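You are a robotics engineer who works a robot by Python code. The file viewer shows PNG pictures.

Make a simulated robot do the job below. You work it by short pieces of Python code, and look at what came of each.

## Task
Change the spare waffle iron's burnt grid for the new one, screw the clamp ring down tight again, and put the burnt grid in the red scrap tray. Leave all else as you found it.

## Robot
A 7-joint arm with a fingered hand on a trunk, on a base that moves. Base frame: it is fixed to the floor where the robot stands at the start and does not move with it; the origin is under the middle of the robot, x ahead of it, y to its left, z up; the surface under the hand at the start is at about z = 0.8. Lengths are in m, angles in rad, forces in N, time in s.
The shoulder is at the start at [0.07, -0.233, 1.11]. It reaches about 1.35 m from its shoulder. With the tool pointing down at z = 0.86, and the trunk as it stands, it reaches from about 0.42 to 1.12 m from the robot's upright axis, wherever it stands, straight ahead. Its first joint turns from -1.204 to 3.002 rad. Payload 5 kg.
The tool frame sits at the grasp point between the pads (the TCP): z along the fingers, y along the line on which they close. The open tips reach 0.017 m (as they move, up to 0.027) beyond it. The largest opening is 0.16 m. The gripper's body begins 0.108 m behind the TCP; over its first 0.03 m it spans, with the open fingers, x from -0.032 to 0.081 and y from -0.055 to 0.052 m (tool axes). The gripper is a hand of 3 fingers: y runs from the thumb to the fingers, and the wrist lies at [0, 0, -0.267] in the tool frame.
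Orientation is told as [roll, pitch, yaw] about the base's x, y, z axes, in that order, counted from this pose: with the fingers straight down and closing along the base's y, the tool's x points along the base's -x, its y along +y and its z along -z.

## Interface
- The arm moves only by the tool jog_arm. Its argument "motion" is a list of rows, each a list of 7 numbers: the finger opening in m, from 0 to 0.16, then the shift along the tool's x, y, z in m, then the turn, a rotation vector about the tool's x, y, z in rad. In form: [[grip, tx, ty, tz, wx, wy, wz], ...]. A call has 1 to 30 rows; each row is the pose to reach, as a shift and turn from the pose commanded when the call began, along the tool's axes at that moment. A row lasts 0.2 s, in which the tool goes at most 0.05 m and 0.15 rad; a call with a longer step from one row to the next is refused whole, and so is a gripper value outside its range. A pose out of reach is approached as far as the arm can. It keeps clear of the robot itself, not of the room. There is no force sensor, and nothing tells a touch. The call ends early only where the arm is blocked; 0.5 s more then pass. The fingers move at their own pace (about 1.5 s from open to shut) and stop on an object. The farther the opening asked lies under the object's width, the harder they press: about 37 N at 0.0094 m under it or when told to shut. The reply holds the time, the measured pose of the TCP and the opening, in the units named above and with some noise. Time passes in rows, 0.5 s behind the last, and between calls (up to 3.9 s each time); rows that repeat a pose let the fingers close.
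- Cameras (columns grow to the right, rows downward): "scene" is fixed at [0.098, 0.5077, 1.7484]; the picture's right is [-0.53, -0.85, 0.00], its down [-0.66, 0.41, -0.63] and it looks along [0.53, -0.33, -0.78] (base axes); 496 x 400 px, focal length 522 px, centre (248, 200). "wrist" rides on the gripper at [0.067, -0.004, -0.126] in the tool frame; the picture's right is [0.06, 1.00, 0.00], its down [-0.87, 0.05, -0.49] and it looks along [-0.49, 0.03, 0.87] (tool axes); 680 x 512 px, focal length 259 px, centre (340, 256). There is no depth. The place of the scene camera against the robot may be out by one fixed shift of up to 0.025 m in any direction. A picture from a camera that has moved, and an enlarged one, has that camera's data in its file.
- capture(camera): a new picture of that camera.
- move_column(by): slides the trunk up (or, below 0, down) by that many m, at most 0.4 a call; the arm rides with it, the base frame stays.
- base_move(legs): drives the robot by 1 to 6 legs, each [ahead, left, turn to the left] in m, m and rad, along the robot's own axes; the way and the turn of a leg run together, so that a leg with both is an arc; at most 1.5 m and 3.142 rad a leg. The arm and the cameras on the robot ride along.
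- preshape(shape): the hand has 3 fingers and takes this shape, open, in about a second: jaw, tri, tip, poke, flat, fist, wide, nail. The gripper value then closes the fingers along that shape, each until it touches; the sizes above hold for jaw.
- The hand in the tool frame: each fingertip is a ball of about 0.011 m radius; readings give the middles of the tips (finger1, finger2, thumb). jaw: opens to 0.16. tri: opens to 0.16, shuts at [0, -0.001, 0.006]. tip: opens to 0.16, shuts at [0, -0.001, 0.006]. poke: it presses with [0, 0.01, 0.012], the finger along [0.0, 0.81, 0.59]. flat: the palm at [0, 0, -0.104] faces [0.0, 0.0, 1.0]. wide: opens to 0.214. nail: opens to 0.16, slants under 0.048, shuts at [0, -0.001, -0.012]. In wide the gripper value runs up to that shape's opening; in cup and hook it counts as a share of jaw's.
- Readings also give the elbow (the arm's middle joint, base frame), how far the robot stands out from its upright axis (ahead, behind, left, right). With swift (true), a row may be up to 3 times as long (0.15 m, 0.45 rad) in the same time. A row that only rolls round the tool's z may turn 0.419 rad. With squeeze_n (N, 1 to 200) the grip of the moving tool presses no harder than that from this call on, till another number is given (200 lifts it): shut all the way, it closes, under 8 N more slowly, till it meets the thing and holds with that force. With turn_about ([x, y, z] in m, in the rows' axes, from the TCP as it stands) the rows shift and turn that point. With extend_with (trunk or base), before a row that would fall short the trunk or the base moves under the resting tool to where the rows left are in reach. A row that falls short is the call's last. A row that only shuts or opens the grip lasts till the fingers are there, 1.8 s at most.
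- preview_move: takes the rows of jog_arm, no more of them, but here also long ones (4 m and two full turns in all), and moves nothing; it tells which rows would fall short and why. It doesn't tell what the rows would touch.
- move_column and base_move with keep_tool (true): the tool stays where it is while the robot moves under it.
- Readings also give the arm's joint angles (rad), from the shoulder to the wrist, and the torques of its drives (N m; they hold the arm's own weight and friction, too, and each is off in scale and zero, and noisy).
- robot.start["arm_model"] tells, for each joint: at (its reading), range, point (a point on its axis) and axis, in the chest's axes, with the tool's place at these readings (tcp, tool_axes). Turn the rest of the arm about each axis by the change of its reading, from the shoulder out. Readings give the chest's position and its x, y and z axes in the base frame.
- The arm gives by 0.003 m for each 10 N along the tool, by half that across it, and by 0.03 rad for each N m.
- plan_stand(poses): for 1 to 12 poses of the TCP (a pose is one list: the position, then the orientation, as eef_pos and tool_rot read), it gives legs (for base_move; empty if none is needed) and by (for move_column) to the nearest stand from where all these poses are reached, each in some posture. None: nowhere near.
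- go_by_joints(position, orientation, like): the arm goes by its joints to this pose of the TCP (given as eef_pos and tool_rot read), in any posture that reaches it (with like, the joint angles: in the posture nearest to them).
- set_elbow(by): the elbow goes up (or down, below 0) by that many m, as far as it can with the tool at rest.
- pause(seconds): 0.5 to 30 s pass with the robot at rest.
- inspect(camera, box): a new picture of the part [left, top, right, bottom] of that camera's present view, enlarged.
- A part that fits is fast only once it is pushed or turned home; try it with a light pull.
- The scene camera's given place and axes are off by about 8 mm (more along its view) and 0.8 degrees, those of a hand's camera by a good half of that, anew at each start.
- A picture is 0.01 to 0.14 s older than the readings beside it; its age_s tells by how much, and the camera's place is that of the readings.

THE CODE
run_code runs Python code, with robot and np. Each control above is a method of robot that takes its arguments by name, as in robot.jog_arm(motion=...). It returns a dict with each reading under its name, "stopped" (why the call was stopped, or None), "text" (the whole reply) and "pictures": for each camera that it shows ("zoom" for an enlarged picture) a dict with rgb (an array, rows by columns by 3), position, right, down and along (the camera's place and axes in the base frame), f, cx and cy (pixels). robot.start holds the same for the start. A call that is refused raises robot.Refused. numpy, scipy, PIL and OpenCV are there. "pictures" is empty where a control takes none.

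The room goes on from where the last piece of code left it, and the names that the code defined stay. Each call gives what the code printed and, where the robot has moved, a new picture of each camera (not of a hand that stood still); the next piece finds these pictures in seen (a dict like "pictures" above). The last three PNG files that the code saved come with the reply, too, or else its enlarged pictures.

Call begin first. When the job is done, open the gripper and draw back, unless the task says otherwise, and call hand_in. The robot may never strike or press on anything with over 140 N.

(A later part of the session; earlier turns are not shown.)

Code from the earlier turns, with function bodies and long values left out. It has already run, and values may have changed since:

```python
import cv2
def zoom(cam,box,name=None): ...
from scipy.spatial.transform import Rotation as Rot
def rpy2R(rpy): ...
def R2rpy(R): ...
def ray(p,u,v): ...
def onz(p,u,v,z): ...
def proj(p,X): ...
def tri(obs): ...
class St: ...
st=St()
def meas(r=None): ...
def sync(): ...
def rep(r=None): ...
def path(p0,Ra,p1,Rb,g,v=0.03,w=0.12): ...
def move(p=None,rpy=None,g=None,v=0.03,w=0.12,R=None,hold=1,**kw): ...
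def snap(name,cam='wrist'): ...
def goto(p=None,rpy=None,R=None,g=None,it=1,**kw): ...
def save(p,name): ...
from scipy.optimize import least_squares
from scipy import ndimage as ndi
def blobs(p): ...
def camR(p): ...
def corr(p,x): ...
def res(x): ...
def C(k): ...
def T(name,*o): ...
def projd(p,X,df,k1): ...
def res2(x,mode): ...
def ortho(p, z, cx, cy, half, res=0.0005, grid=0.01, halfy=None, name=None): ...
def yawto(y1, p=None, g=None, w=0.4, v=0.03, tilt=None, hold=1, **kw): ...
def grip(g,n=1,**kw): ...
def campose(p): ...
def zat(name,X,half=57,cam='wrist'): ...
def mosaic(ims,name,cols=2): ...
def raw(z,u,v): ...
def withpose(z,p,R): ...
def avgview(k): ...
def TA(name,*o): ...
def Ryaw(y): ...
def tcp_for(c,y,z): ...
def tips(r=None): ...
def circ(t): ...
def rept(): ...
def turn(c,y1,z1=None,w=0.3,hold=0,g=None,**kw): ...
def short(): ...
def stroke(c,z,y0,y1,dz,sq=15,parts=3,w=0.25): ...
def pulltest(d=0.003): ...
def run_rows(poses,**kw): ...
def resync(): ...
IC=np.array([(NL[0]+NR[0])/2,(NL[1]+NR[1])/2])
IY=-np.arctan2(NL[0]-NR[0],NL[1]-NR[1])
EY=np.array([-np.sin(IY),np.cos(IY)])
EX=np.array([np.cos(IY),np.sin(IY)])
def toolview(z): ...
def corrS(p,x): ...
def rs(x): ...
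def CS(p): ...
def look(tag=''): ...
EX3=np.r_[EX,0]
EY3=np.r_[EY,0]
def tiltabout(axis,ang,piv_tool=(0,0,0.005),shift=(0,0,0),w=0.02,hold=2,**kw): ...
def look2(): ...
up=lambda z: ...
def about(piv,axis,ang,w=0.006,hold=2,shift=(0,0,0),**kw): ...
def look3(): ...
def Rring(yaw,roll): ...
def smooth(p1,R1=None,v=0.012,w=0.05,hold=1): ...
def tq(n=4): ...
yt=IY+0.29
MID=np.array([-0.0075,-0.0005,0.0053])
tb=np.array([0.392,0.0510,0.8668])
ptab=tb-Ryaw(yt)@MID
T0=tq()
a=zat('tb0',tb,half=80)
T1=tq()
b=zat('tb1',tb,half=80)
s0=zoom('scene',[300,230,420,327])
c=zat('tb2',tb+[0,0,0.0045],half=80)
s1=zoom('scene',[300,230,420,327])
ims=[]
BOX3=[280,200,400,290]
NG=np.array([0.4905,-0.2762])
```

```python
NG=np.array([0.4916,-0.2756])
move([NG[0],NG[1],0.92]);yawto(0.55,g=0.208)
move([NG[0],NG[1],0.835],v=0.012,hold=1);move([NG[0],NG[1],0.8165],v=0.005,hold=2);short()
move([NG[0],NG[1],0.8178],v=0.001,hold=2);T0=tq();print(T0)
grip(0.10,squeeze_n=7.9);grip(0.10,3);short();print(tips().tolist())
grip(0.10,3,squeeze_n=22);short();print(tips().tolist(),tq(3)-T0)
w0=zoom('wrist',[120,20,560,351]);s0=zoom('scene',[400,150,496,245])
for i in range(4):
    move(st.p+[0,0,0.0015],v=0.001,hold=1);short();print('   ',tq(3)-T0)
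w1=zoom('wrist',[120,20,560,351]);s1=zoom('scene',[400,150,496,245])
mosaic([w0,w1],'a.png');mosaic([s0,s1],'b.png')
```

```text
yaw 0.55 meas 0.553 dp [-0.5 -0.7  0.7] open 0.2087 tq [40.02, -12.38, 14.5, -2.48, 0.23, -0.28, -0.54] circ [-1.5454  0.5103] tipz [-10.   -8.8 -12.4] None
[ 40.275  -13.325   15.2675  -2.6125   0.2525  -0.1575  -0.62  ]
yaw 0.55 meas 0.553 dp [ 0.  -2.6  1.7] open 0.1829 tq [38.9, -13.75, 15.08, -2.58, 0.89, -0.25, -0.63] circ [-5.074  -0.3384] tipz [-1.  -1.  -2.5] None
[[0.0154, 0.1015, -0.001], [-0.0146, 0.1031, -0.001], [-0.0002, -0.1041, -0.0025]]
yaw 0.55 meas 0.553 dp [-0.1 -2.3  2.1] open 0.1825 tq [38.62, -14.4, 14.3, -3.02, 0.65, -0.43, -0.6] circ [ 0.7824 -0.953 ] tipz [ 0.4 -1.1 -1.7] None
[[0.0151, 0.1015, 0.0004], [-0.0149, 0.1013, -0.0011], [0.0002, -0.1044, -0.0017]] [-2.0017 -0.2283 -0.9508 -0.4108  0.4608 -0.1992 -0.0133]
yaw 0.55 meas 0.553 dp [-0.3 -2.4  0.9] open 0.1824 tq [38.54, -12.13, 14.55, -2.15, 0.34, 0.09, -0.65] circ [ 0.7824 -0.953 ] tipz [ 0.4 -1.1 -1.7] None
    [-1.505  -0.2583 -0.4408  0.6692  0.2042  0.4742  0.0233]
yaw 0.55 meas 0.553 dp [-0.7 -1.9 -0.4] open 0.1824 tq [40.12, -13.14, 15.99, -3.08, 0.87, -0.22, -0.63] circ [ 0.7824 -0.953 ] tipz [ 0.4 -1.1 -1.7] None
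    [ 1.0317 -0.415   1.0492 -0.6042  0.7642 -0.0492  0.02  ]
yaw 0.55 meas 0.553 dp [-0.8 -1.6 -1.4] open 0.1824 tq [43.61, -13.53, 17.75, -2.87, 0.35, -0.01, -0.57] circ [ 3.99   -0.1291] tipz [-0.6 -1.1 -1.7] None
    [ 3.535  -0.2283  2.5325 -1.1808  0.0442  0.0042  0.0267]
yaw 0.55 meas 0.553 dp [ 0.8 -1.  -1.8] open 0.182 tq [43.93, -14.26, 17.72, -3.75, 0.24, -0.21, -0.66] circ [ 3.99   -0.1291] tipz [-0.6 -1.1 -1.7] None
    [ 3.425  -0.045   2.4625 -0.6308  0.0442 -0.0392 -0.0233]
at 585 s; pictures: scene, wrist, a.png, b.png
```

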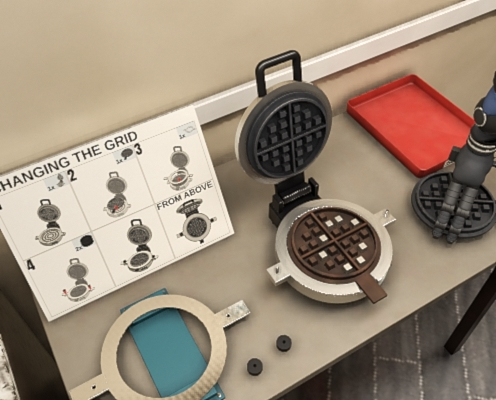

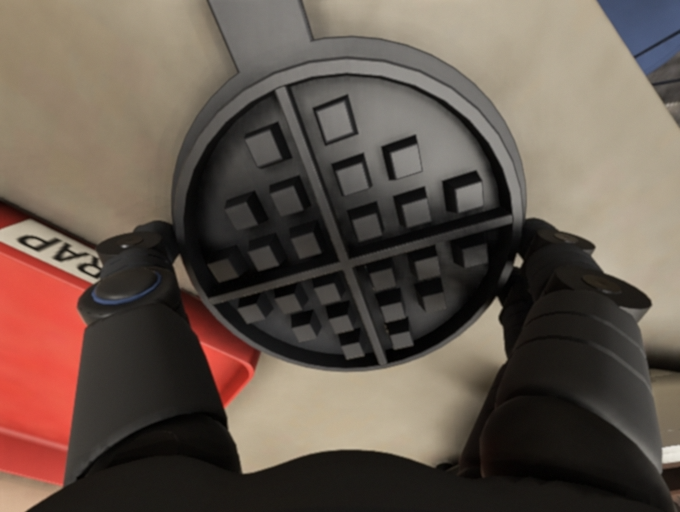

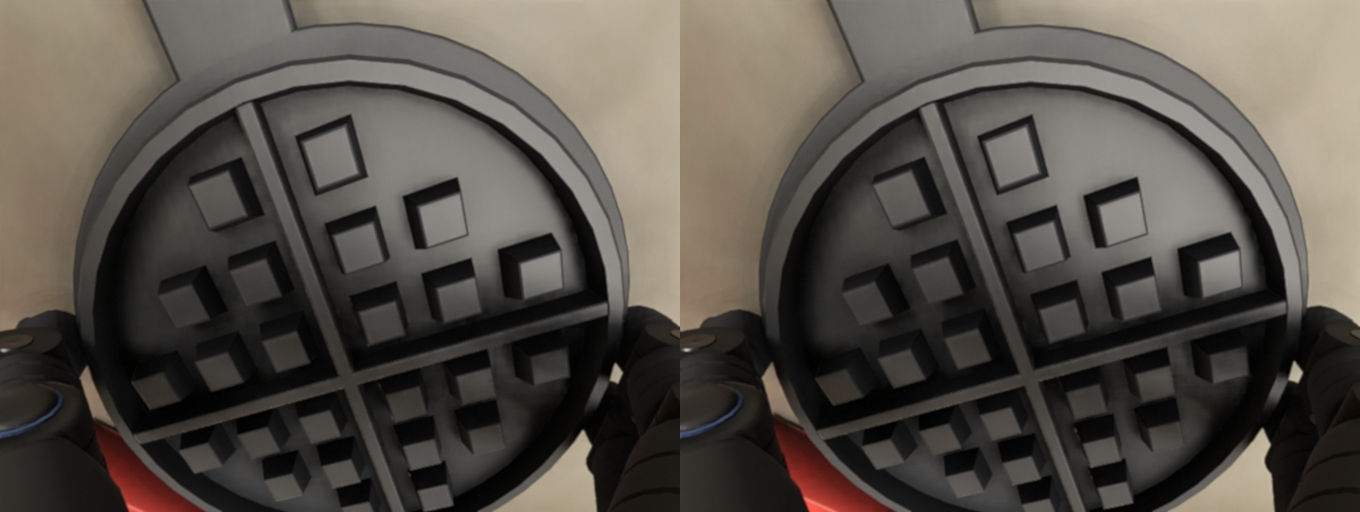

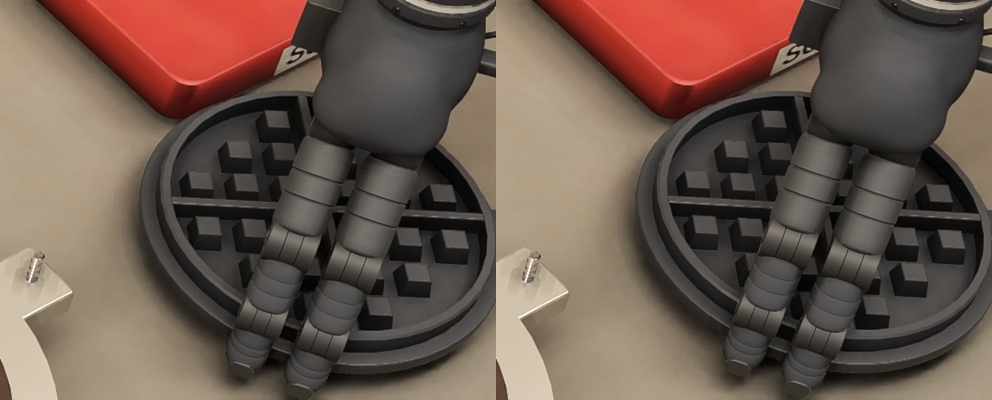

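```python
def gimg(): return cv2.cvtColor(zoom('wrist',[240,60,460,226])['rgb'],cv2.COLOR_RGB2GRAY).astype(np.float32)
def affine(a,b):
    M=np.eye(2,3,dtype=np.float32)
    m=np.zeros(a.shape,np.uint8);m[80:500,60:620]=1
    cc,M=cv2.findTransformECC(a,b,M,cv2.MOTION_AFFINE,(3,60,1e-6),m,5)
    c=np.array([340,300,1.]);return 'scale %.4f shift %s'%(np.sqrt(np.linalg.det(M[:,:2])),(M@c-c[:2]).round(1))
g0=gimg()
for sq in [27,32,27,22,18,15,12,10,8]:
    grip(0.10,4,squeeze_n=sq);t=tq(2)-T0;print(sq,st.last['opening'],t[:4],affine(g0,gimg()),tips()[:,2])
    if t[0]<2.3: break
```

```text
27 0.1807 [ 3.56   -0.495   2.3375 -0.9875] scale 0.9982 shift [-1.7 -0.6] [ 0.0007  0.0001 -0.0017]
32 0.1792 [ 2.84   -0.335   1.6425 -0.5375] scale 0.9963 shift [-2.1 -1.5] [ 0.0007  0.0001 -0.0013]
27 0.1793 [ 2.3    -0.1     1.8825 -0.7575] scale 0.9968 shift [-1.6 -1.6] [ 0.0007  0.0001 -0.0022]
22 0.1798 [ 3.055  -0.1     1.6475 -1.0825] scale 0.9962 shift [-2.6 -1.5] [ 0.0007  0.0001 -0.0022]
18 0.1792 [ 2.365   0.475   1.8475 -0.6975] scale 0.9947 shift [-2.4 -1.8] [ 0.0007 -0.0005 -0.0022]
15 0.1812 [ 3.225   0.34    2.0525 -1.3325] scale 0.9923 shift [ 1.6 -2.1] [-0.0006 -0.0008 -0.0022]
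12 0.1819 [ 2.68   -0.505   1.8525 -0.7175] scale 0.9905 shift [ 1.2 -2.3] [-0.0006  0.0001 -0.0022]
10 0.1821 [ 2.255   0.215   1.5625 -0.8975] scale 0.9895 shift [ 0.8 -2.3] [-0.0006 -0.0008 -0.0022]
at 601 s; pictures: scene, wrist, 890_zoom.png, 894_zoom.png, 898_zoom.png
```

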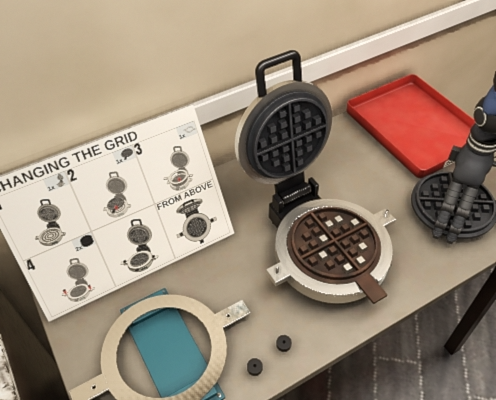

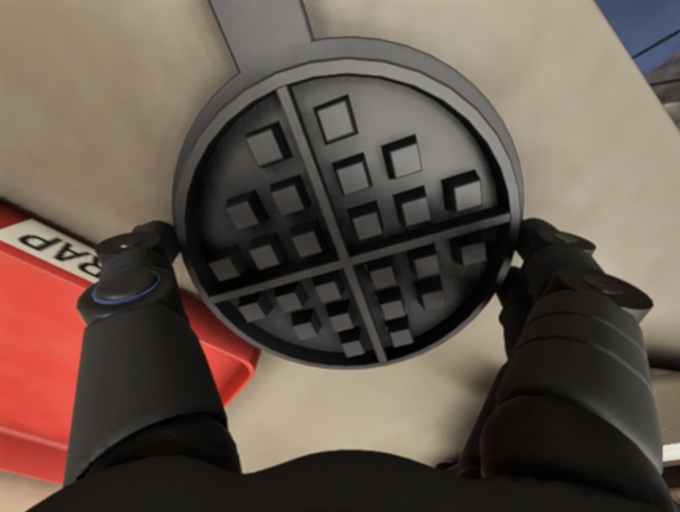

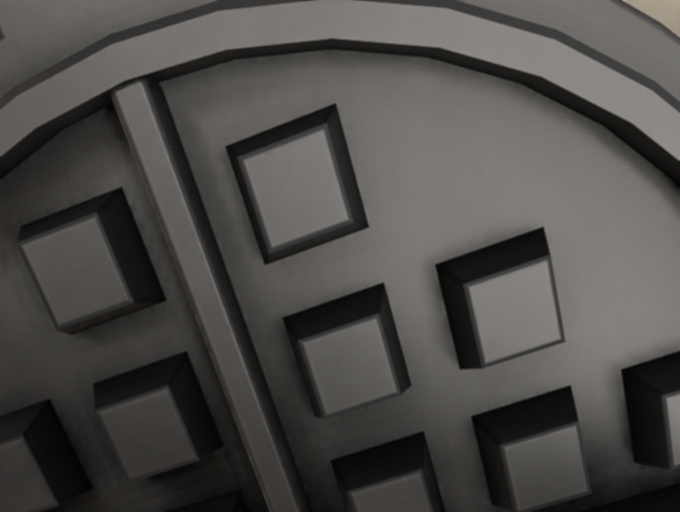

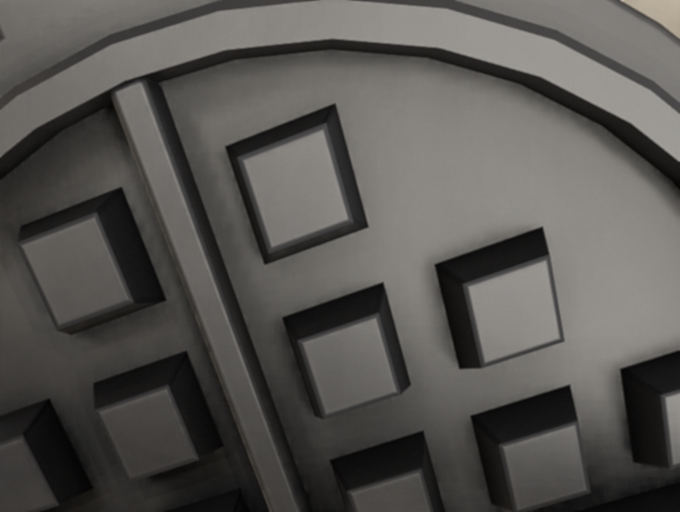

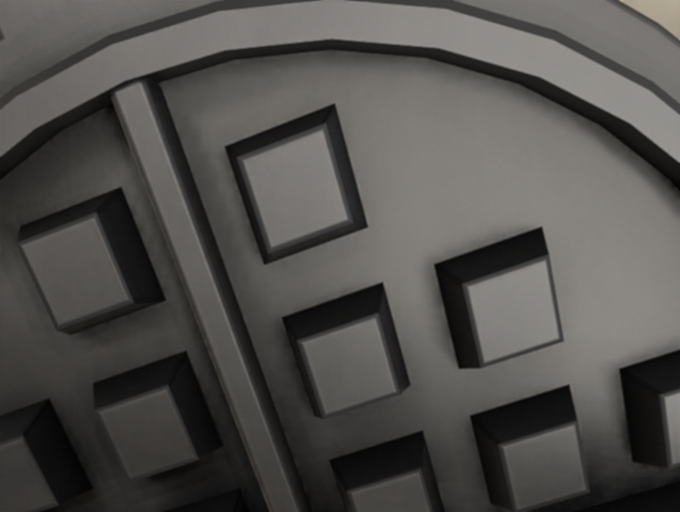

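```python
g1=gimg()
move(st.p+[0,0,0.003],v=0.001,hold=2);t=tq(3)-T0;print(st.last['opening'],t[:4],affine(g1,gimg()),tips()[:,2])
robot.pause(seconds=5);t=tq(3)-T0;print(st.last['opening'],t[:4],affine(g1,gimg()),tips()[:,2])
move([NG[0],NG[1],0.8200],v=0.001,hold=2);short();print(tq(2)-T0)
grip(0.208);move([NG[0],NG[1],0.95],v=0.012)
save(zoom('scene',[400,150,496,245]),'a.png')
```

```text
0.1828 [-1.3283  0.375  -1.3008 -0.2875] scale 0.9682 shift [ 0.7 -7.8] [-0.0001 -0.0008 -0.0009]
0.1818 [-1.3083  0.1017 -1.3642 -0.3175] scale 0.9656 shift [ 1.5 -7.7] [-0.0001 -0.0008 -0.0009]
yaw 0.55 meas 0.557 dp [ 0.6 -1.6  3.7] open 0.1842 tq [34.97, -13.69, 11.78, -1.9, 0.04, -0.29, -0.51] circ [-1.1438  0.0807] tipz [ 0.  -1.5 -2.2] None
[-4.595   0.45   -3.4225  0.6075 -0.1975 -0.0375  0.105 ]
at 617 s; pictures: scene, wrist, a.png
```

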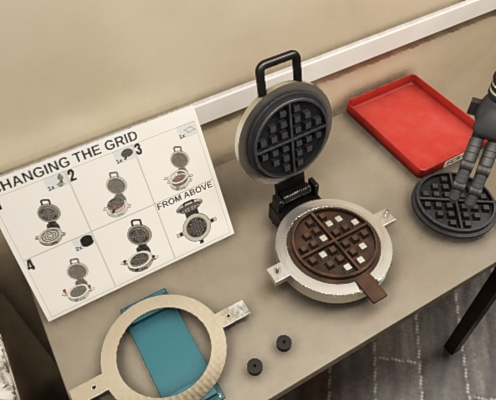

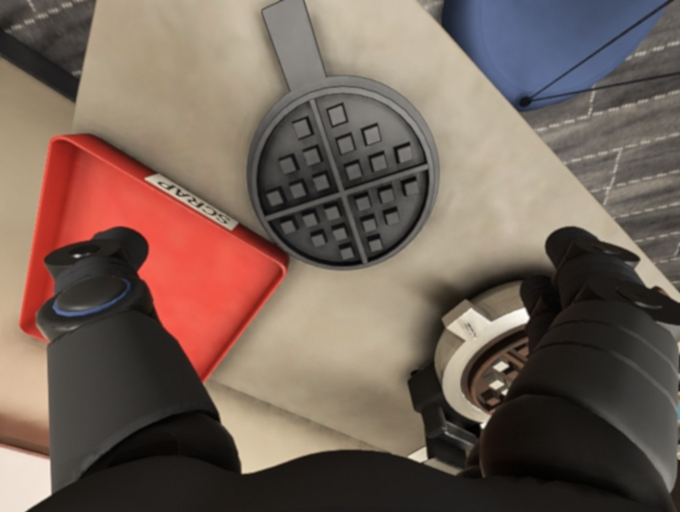

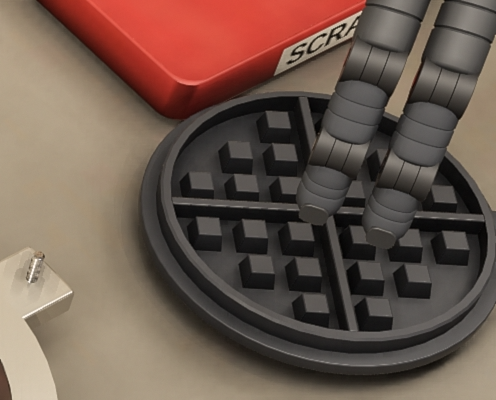

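```python
st.last=robot.preshape(shape='jaw');st.g=0.16;grip(0.052,squeeze_n=200)
yawto(yt,[ptab[0],ptab[1],0.94])
move(ptab+[0,0,0.015],v=0.012);move(ptab,v=0.005,hold=2);short();T0=tq(3)
a=zoom('wrist',BOX3)
grip(0.0,squeeze_n=7.9);grip(0.0,3);grip(0.0,2,squeeze_n=20);short();print(tips().tolist())
b=zoom('wrist',BOX3)
Rt0=st.R.copy();pt0=st.p.copy()
PV0=np.r_[IC+EX*0.08,0.8495]
def tabpose(th,d,PV=PV0):
    Q=Rot.from_rotvec(EY3*th).as_matrix()
    return PV-EX3*d+Q@(pt0-PV),Q@Rt0
def tabmove(th0,d0,th1,d1,n):
    ps=[(st.g,)+tabpose(th0+(th1-th0)*k/n,d0+(d1-d0)*k/n) for k in range(1,n+1)]
    return run_rows(ps+[ps[-1]])
tabmove(0,0,0.06,0.0005,6);short();print(tq(2)-T0)
tabmove(0.06,0.0005,0.18,0.004,8);short();print(tq(2)-T0)
c=zoom('wrist',BOX3)
mosaic([a,b,c],'a.png');save(zoom('scene',[255,190,410,315]),'b.png')
```

```text
yaw 0.27 meas 0.267 dp [-1.3363 -0.0915  0.6   ] open 0.0521 tq [42.91, 1.78, 13.21, -4.85, 0.26, -0.24, -0.57] circ [0.9243 1.2507] tipz [6.7 5.9 4.7] None
yaw 0.27 meas 0.267 dp [-1.4363 -0.0915  0.4   ] open 0.0191 tq [43.24, 2.23, 14.02, -5.47, 0.32, -0.25, -0.7] circ [-10.6001  -1.9222] tipz [3.6 7.6 3.6] None
[[0.0147, 0.0027, 0.0036], [-0.0151, 0.0234, 0.0076], [-0.0001, -0.0254, 0.0036]]
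yaw 0.27 meas 0.270 dp [-0.5893 -2.2647  1.2735] open 0.0176 tq [44.5, 0.94, 14.87, -6.0, 0.39, 0.03, -0.67] circ [-10.1442  -0.7462] tipz [3.6 6.  5. ] None
[ 2.1467  0.0517  1.41   -0.3317  0.1983  0.25   -0.0933]
yaw 0.27 meas 0.275 dp [ 0.8439 -0.3141  0.6546] open 0.017 tq [45.07, 1.18, 15.07, -7.03, 0.43, 0.09, -0.72] circ [-10.1442  -0.7462] tipz [3.6 6.  5. ] None
[ 3.1117 -0.5833  1.875  -1.9917  0.1183  0.025   0.0117]
at 636 s; pictures: scene, wrist, a.png, b.png
```

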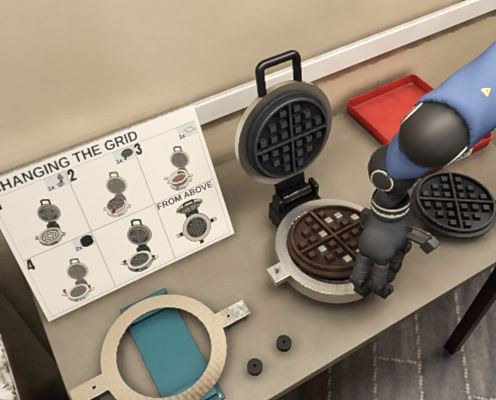

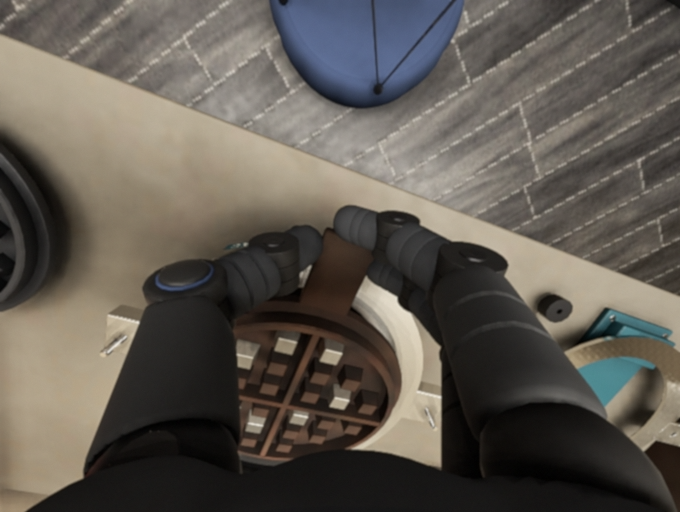

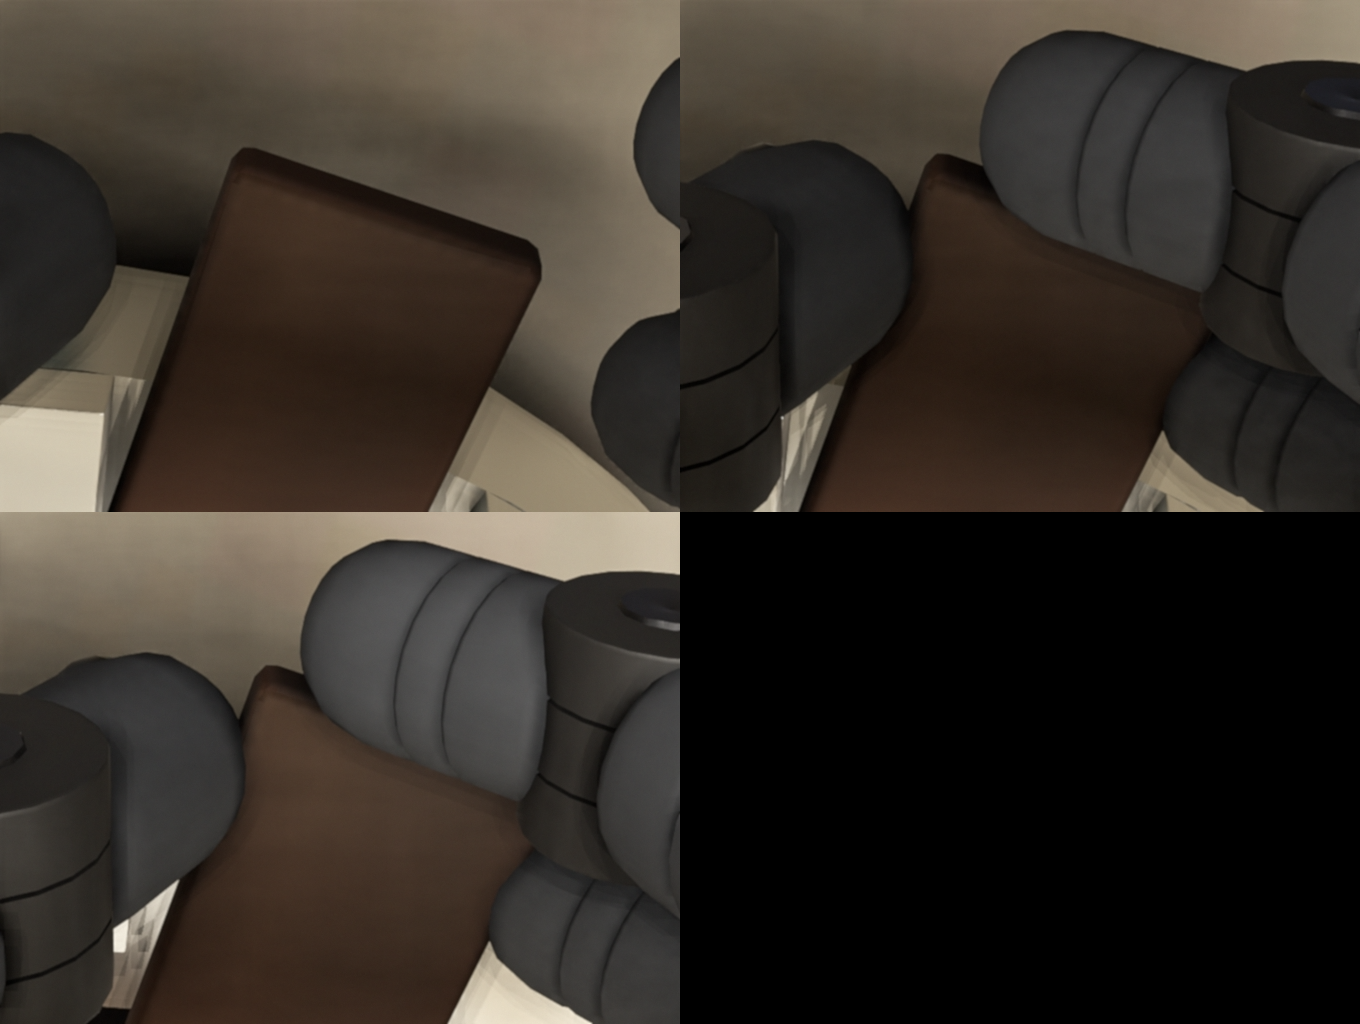

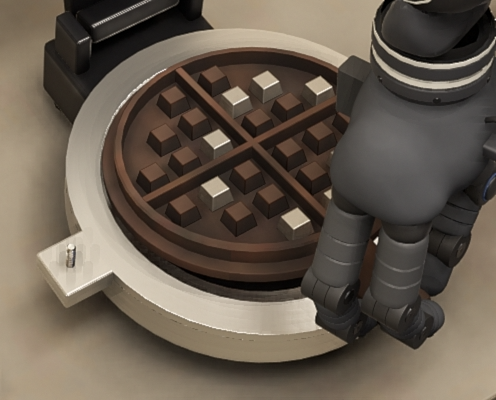

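```python
W=[];S=[]
def chk():
    short();W.append(cv2.resize(zoom('wrist',BOX3)['rgb'],None,fx=0.7,fy=0.7));S.append(zoom('scene',[255,190,410,315]))
tabmove(0.18,0.004,0.44,0.014,14);chk()
tabmove(0.44,0.014,0.44,0.028,6);chk()
mosaic(W,'a.png');mosaic(S,'b.png')
```

```text
yaw 0.27 meas 0.298 dp [-1.7325  0.1654  1.3128] open 0.017 tq [48.32, 1.93, 16.49, -6.87, 0.59, 1.18, -0.63] circ [-10.1366  -0.7439] tipz [5.2 6.  5. ] None
yaw 0.27 meas 0.298 dp [-1.2357 -0.2338  1.3128] open 0.0169 tq [46.78, 1.36, 16.72, -6.48, 0.72, 1.24, -0.63] circ [-10.1366  -0.7439] tipz [5.2 6.  5. ] None
at 641 s; pictures: scene, wrist, a.png, b.png
```

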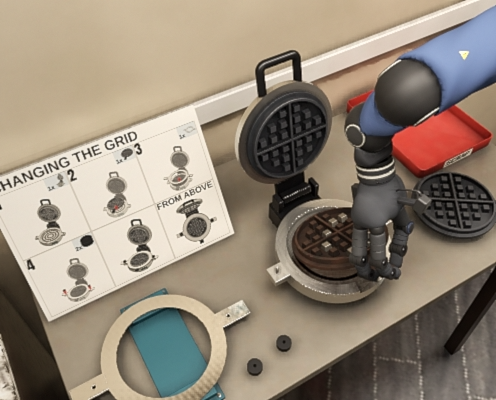

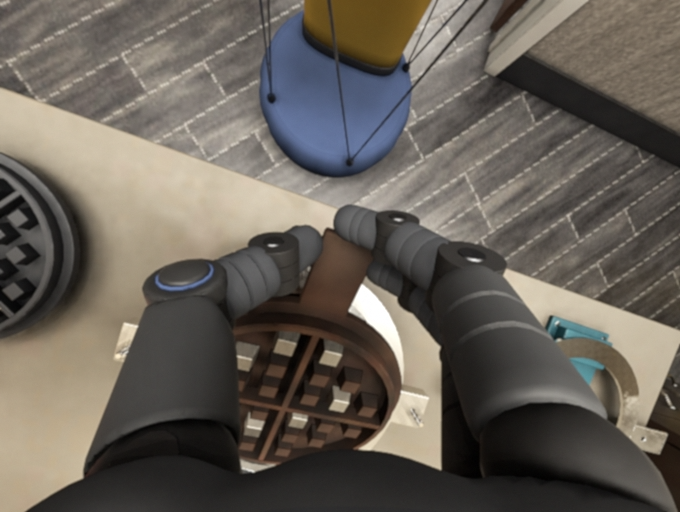

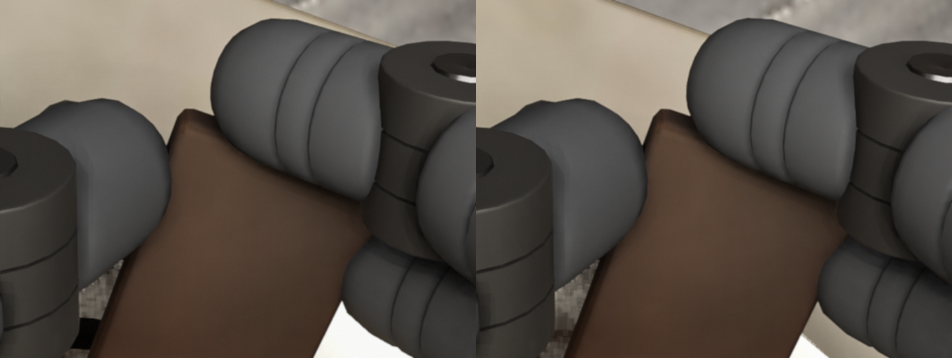

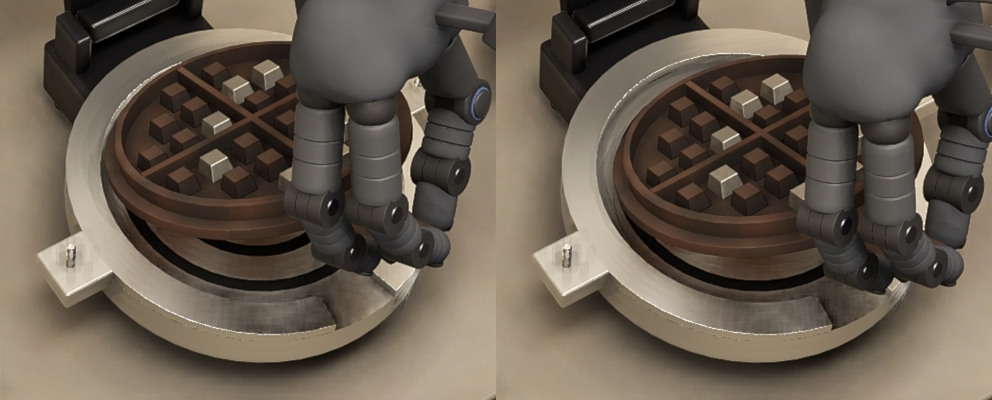

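```python
W=[];S=[]
tabmove(0.44,0.028,0.44,0.045,7);chk()
tabmove(0.44,0.045,0.44,0.062,7);chk()
tabmove(0.44,0.062,0.44,0.078,7);chk()
mosaic(W,'a.png',cols=3);mosaic(S,'b.png',cols=3)
```

```text
yaw 0.27 meas 0.300 dp [ 0.6604 -0.7972  1.1128] open 0.0164 tq [46.43, 1.69, 16.15, -6.84, 0.72, 1.08, -0.68] circ [-10.1366  -0.7439] tipz [5.2 6.  5. ] None
yaw 0.27 meas 0.298 dp [-0.8435  0.7395  0.4128] open 0.0164 tq [45.21, 0.85, 16.49, -6.06, 0.87, 0.95, -0.55] circ [-10.1366  -0.7439] tipz [5.2 6.  5. ] None
yaw 0.27 meas 0.298 dp [-0.1472 -0.7025  0.1128] open 0.0164 tq [45.08, 0.64, 16.64, -6.99, 0.97, 1.23, -0.75] circ [-10.1366  -0.7439] tipz [5.2 6.  5. ] None
at 647 s; pictures: scene, wrist, a.png, b.png
```

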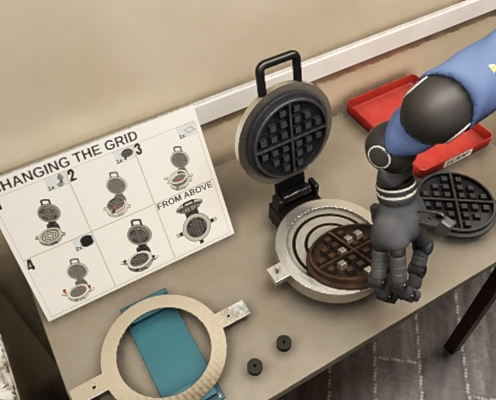

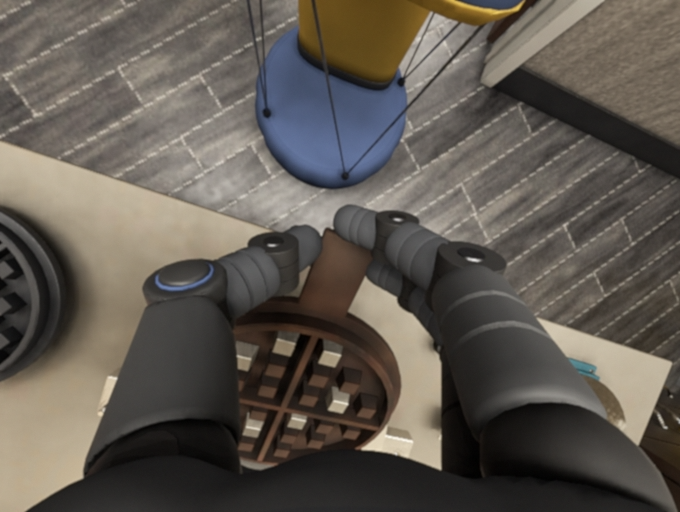

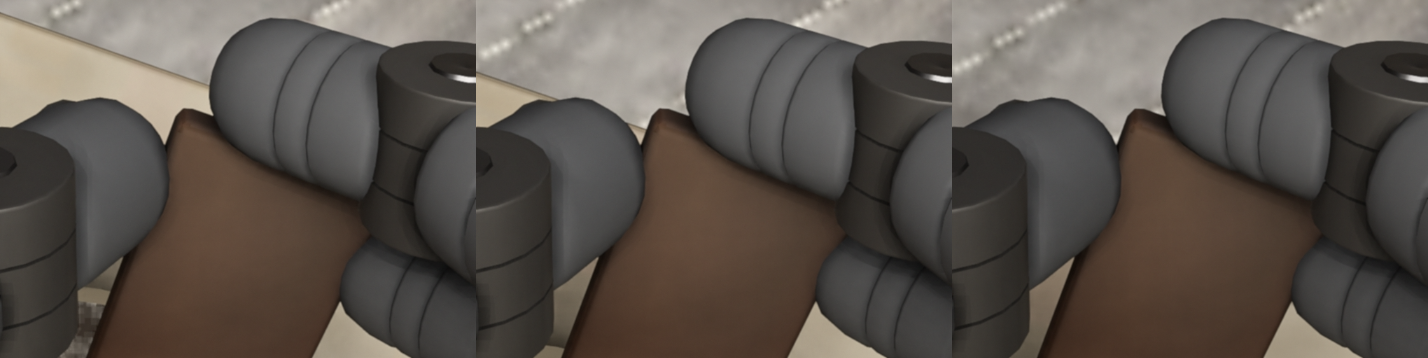

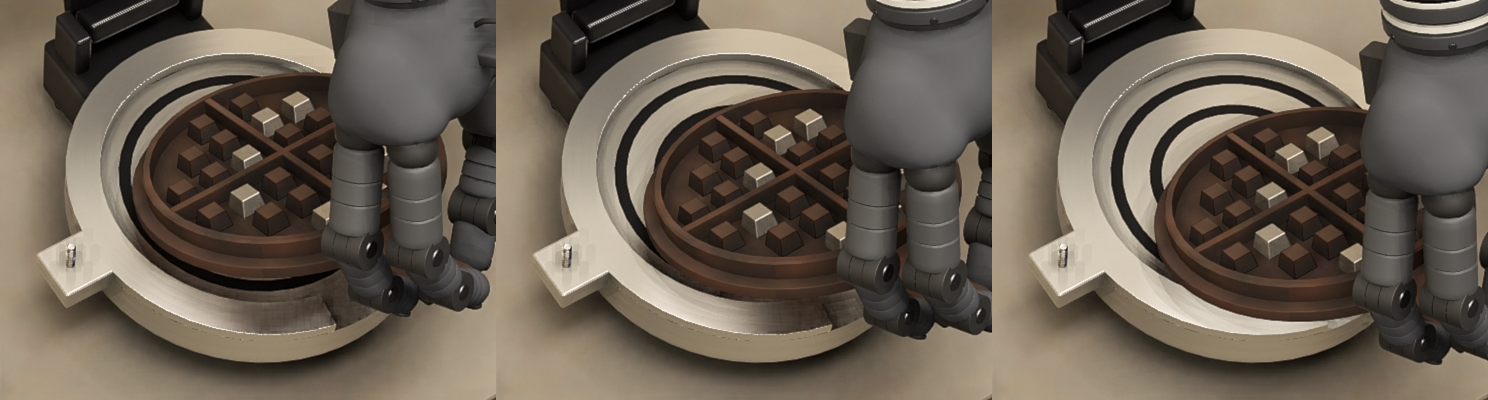

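```python
W=[];S=[]
tabmove(0.44,0.078,0.335,0.078,7);short()
CP=np.r_[IC-EX*0.057,0.870]
about(CP,EY3,-0.17,w=0.015,hold=1);chk()
about(CP,EY3,-0.135,w=0.015,hold=1);chk();print(st.p,R2rpy(st.R),tq(2))
mosaic(W,'a.png');mosaic(S,'b.png')
```

```text
yaw 0.27 meas 0.287 dp [ 0.1209 -2.337  -0.6844] open 0.017 tq [44.45, 1.36, 15.75, -7.22, 0.91, 0.67, -0.66] circ [-9.3228 -0.5004] tipz [4.6 6.  5. ] None
yaw 0.27 meas 0.273 dp [-0.4868  0.6408  1.4886] open 0.017 tq [42.62, 1.82, 14.78, -5.62, 0.85, 0.4, -0.57] circ [-9.1317 -0.4433] tipz [4.4 6.  5. ] None
yaw 0.27 meas 0.271 dp [-0.2636 -0.8687  1.1102] open 0.017 tq [41.1, 1.73, 13.16, -5.68, 0.16, -0.12, -0.65] circ [-9.1317 -0.4433] tipz [4.4 6.  5. ] None
[0.3109 0.0511 0.8974] [0.0086 0.0287 0.2687] [40.61   2.06  13.175 -5.82   0.23  -0.26  -0.615]
at 655 s; pictures: scene, wrist, a.png, b.png
```

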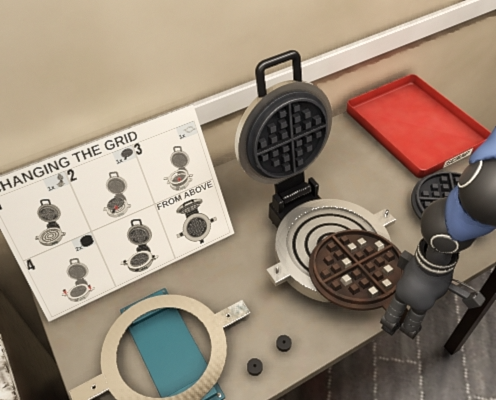

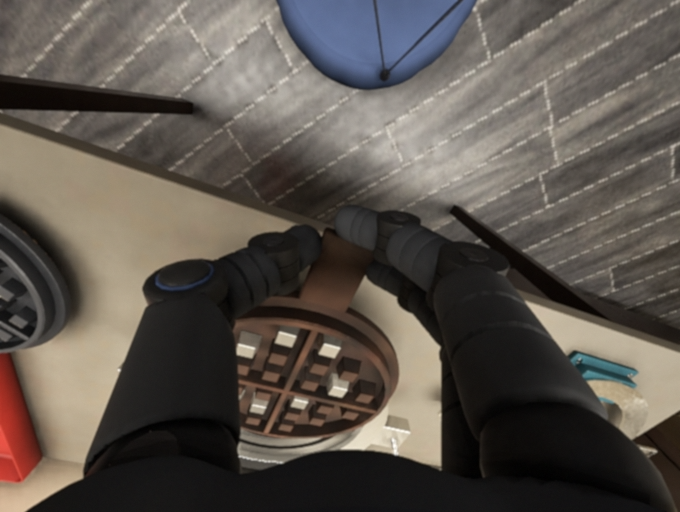

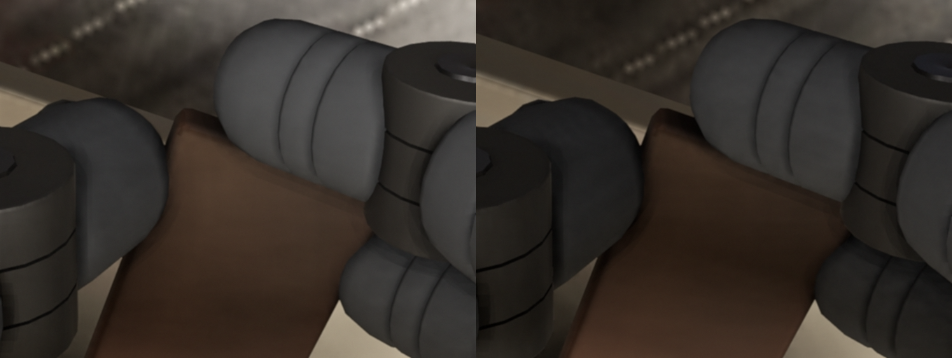

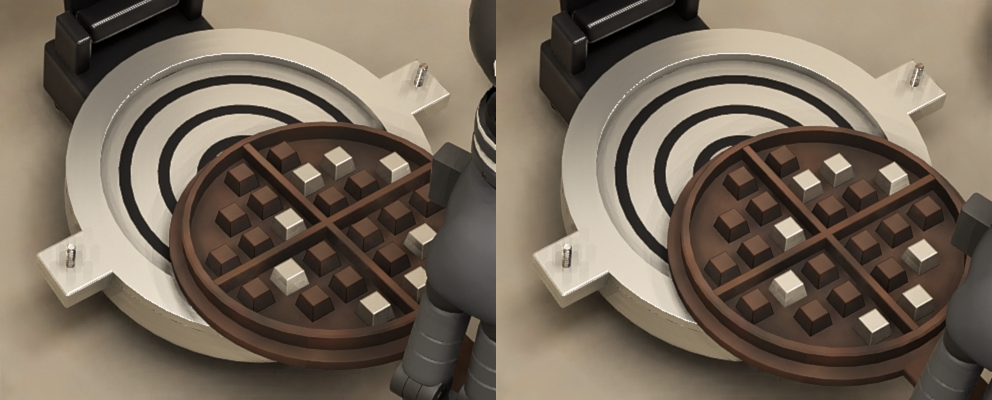

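```python
CP=np.r_[IC-EX*0.043,0.870]
for i in range(7):
    about(CP,EY3,-0.015,w=0.008,hold=1);t=tq(2);print('%.4f'%(st.p[2]-0.0053),t,end=' ');print((np.array(st.last['eef_pos'])-st.p)*1000)
    if i==0: tref=t
    if t[0]<tref[0]-1.5 and t[3]>tref[3]+0.9: break
W=[];S=[];chk();mosaic(W,'a.png',cols=1);save(zoom('scene',[270,200,430,330]),'b.png')
```

```text
0.8895 [40.375  1.26  13.23  -5.1    0.54   0.125 -0.64 ] [ 0.0278 -0.677   1.4938]
0.8869 [40.61   1.93  12.785 -6.08  -0.07  -0.315 -0.665] [-0.5196 -1.2846  0.883 ]
0.8843 [39.96   2.28  13.29  -4.295  0.57   0.245 -0.62 ] [-0.4058 -0.0913  0.0771]
0.8817 [39.715  2.955 12.54  -5.785 -0.165 -0.355 -0.635] [-0.731  -2.0972  0.6757]
0.8791 [40.3    2.52  12.425 -5.16   0.04  -0.255 -0.57 ] [-0.5952 -1.1022  1.2782]
0.8765 [39.295  2.62  12.43  -4.81   0.295 -0.07  -0.67 ] [-0.9985 -1.7064  1.8838]
0.8739 [39.6    3.3   11.86  -5.595 -0.195 -0.62  -0.665] [ 0.0591 -0.4098  1.1922]
yaw 0.27 meas 0.272 dp [ 0.0591 -0.4098  1.1922] open 0.0167 tq [39.72, 3.05, 11.53, -5.5, -0.23, -0.67, -0.66] circ [-9.1969 -0.7954] tipz [6.1 6.  5. ] None
at 667 s; pictures: scene, wrist, a.png, b.png
```

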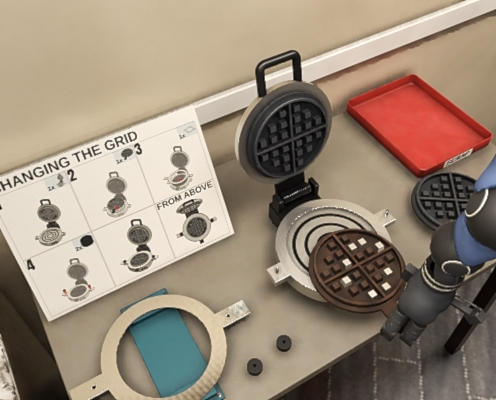

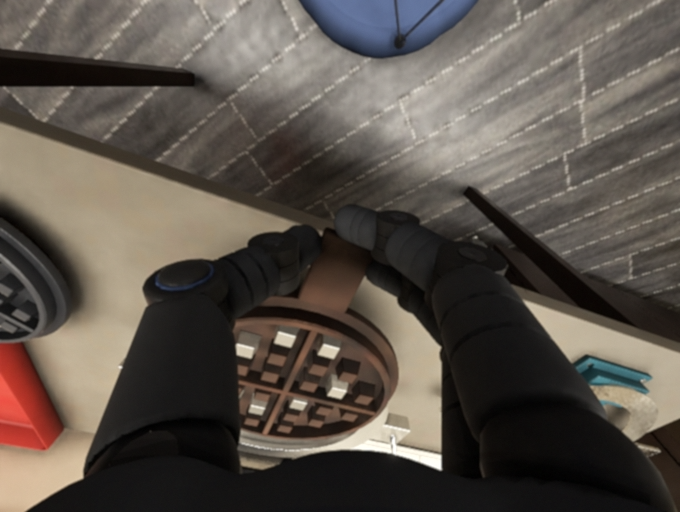

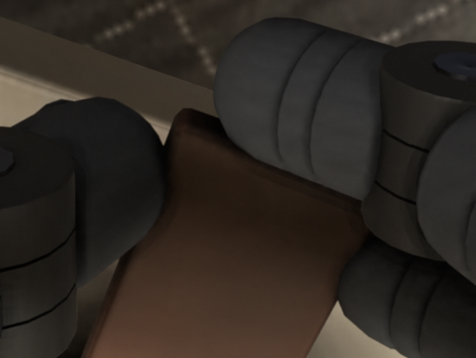

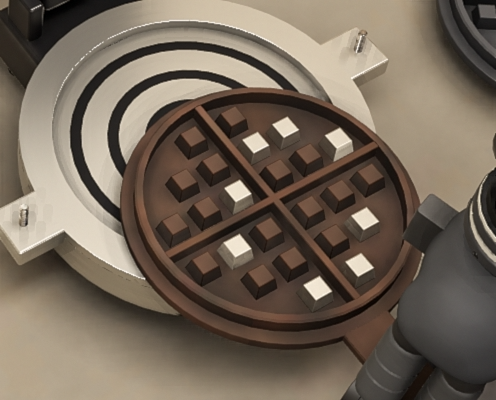

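```python
PAT=np.array([(-0.064,-0.016),(-0.064,0.016),(-0.04,-0.04),(-0.016,0.04),(0.016,-0.064),(0.04,-0.04),(0.04,-0.016),(0.016,0.016)]);PAT=np.c_[PAT,np.zeros(8)]
sz=dict(zoom('scene',[305,215,415,304]));wz=zat('gw',[0.42,0.05,0.89],half=130)
mosaic([cv2.resize(sz['rgb'],(680,548))[:512],wz],'a.png');save(sz,'b.png')
def cent(p,uv,rad):
    g=p['rgb'].astype(float).min(2);u,v=map(int,np.round(uv));s_=(slice(max(v-rad,0),v+rad),slice(max(u-rad,0),u+rad));w=g[s_]
    m=w>0.86*np.percentile(w,97);l,n=ndi.label(m);k=np.argmax(ndi.sum(m,l,range(1,n+1)))+1;cy,cx=ndi.center_of_mass(l==k);return np.array([cx+s_[1].start+.5,cy+s_[0].start+.5])
c0=np.r_[IC-EX*0.082,0.893]
print(proj(CS(sz),c0+PAT).round());print(proj(avgview('gw'),c0+PAT).round())
```

```text
[[377. 328.]
 [317. 364.]
 [382. 259.]
 [197. 304.]
 [339. 142.]
 [261. 127.]
 [218. 151.]
 [194. 223.]]
[[314. 170.]
 [434. 199.]
 [208. 204.]
 [461. 312.]
 [106. 294.]
 [177. 347.]
 [249. 362.]
 [359. 347.]]
at 667 s; pictures: a.png, b.png
```

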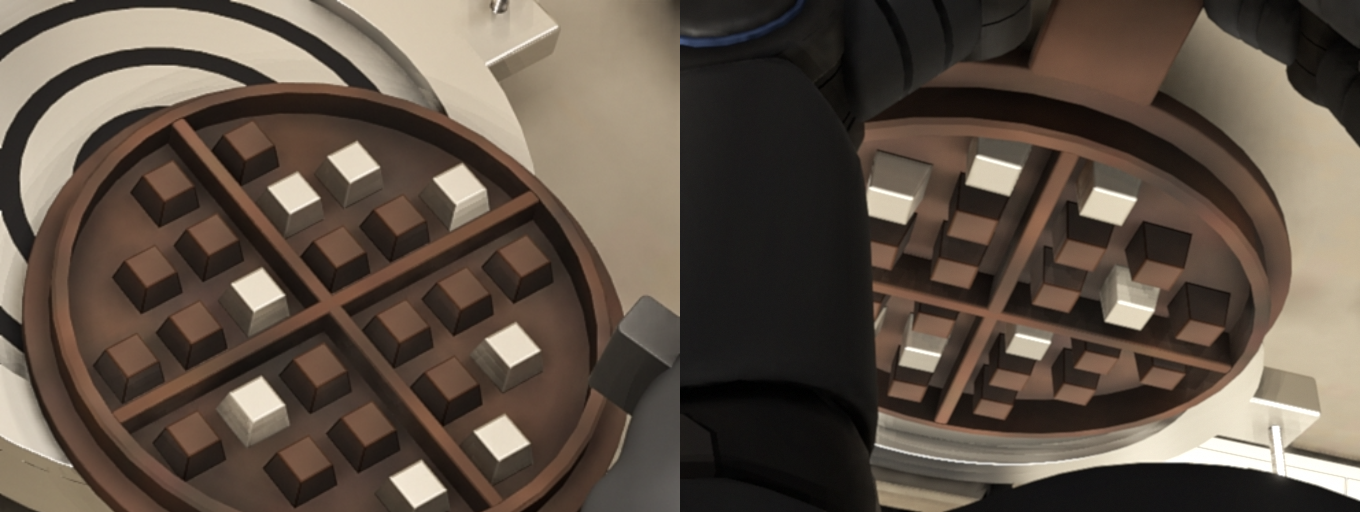

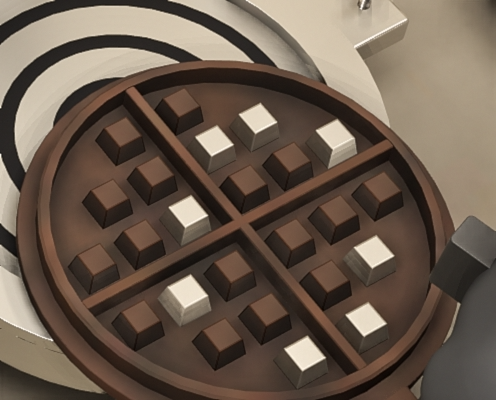

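```python
su=np.array([(366,320),(303,355),(373,253),(185,292),(335,138),(256,120),(214,142),(188,212)],float)
wu={0:(313,178),1:(428,208),2:(212,207),3:(450,313),6:(243,358),7:(347,349)}
def rg(x):
    X=x[:3]+PAT@Rot.from_rotvec(x[3:]).as_matrix().T
    return np.r_[(proj(CS(sz),X)-su).ravel()/1.5,(proj(avgview('gw'),X[list(wu)])-np.array(list(wu.values()))).ravel()/3]
s=least_squares(rg,np.r_[c0,0,0,0]);print(s.x,s.cost,'d',(IC-s.x[:2])@EX, (s.x[:2]-IC)@EY)
```

```text
[ 0.4505  0.0487  0.8902  0.0035  0.0055 -0.0342] 4.539198462953207 d 0.07535704194735936 -0.0014139281878752016
at 667 s; pictures: none, as the robot has not moved
```

```python
move(st.p-EX3*0.011+[0,0,0.0005],v=0.003,hold=2);short()
s0=zoom('scene',[305,215,430,316])
grip(0.0,2,squeeze_n=5);grip(0.05);short()
s1=zoom('scene',[305,215,430,316])
grip(0.06,squeeze_n=200);move(st.p+[0,0,0.07],v=0.01)
st.last=robot.preshape(shape='wide');st.g=0.214
yg=IY+0.07
move([0.44,0.049,0.96],R=Ryaw(yg),hold=3);st.yaw=yg
gz=zat('gw',[0.44,0.05,0.89],half=200);sz=dict(zoom('scene',[305,215,430,316]))
mosaic([s0,s1,sz],'a.png',cols=3);save(gz,'b.png')
```

```text
yaw 0.27 meas 0.272 dp [ 0.2566 -1.2449  1.5922] open 0.0167 tq [38.68, 3.23, 12.22, -4.85, 0.38, 0.15, -0.7] circ [-8.6466 -0.626 ] tipz [4.6 6.  5. ] None
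yaw 0.27 meas 0.270 dp [-0.5434 -1.3449  1.3922] open 0.0492 tq [38.2, 2.67, 11.51, -4.83, 0.09, -0.19, -0.71] circ [-1.6063  0.8204] tipz [6.8 7.5 5.2] None
at 676 s; pictures: scene, wrist, a.png, b.png
```

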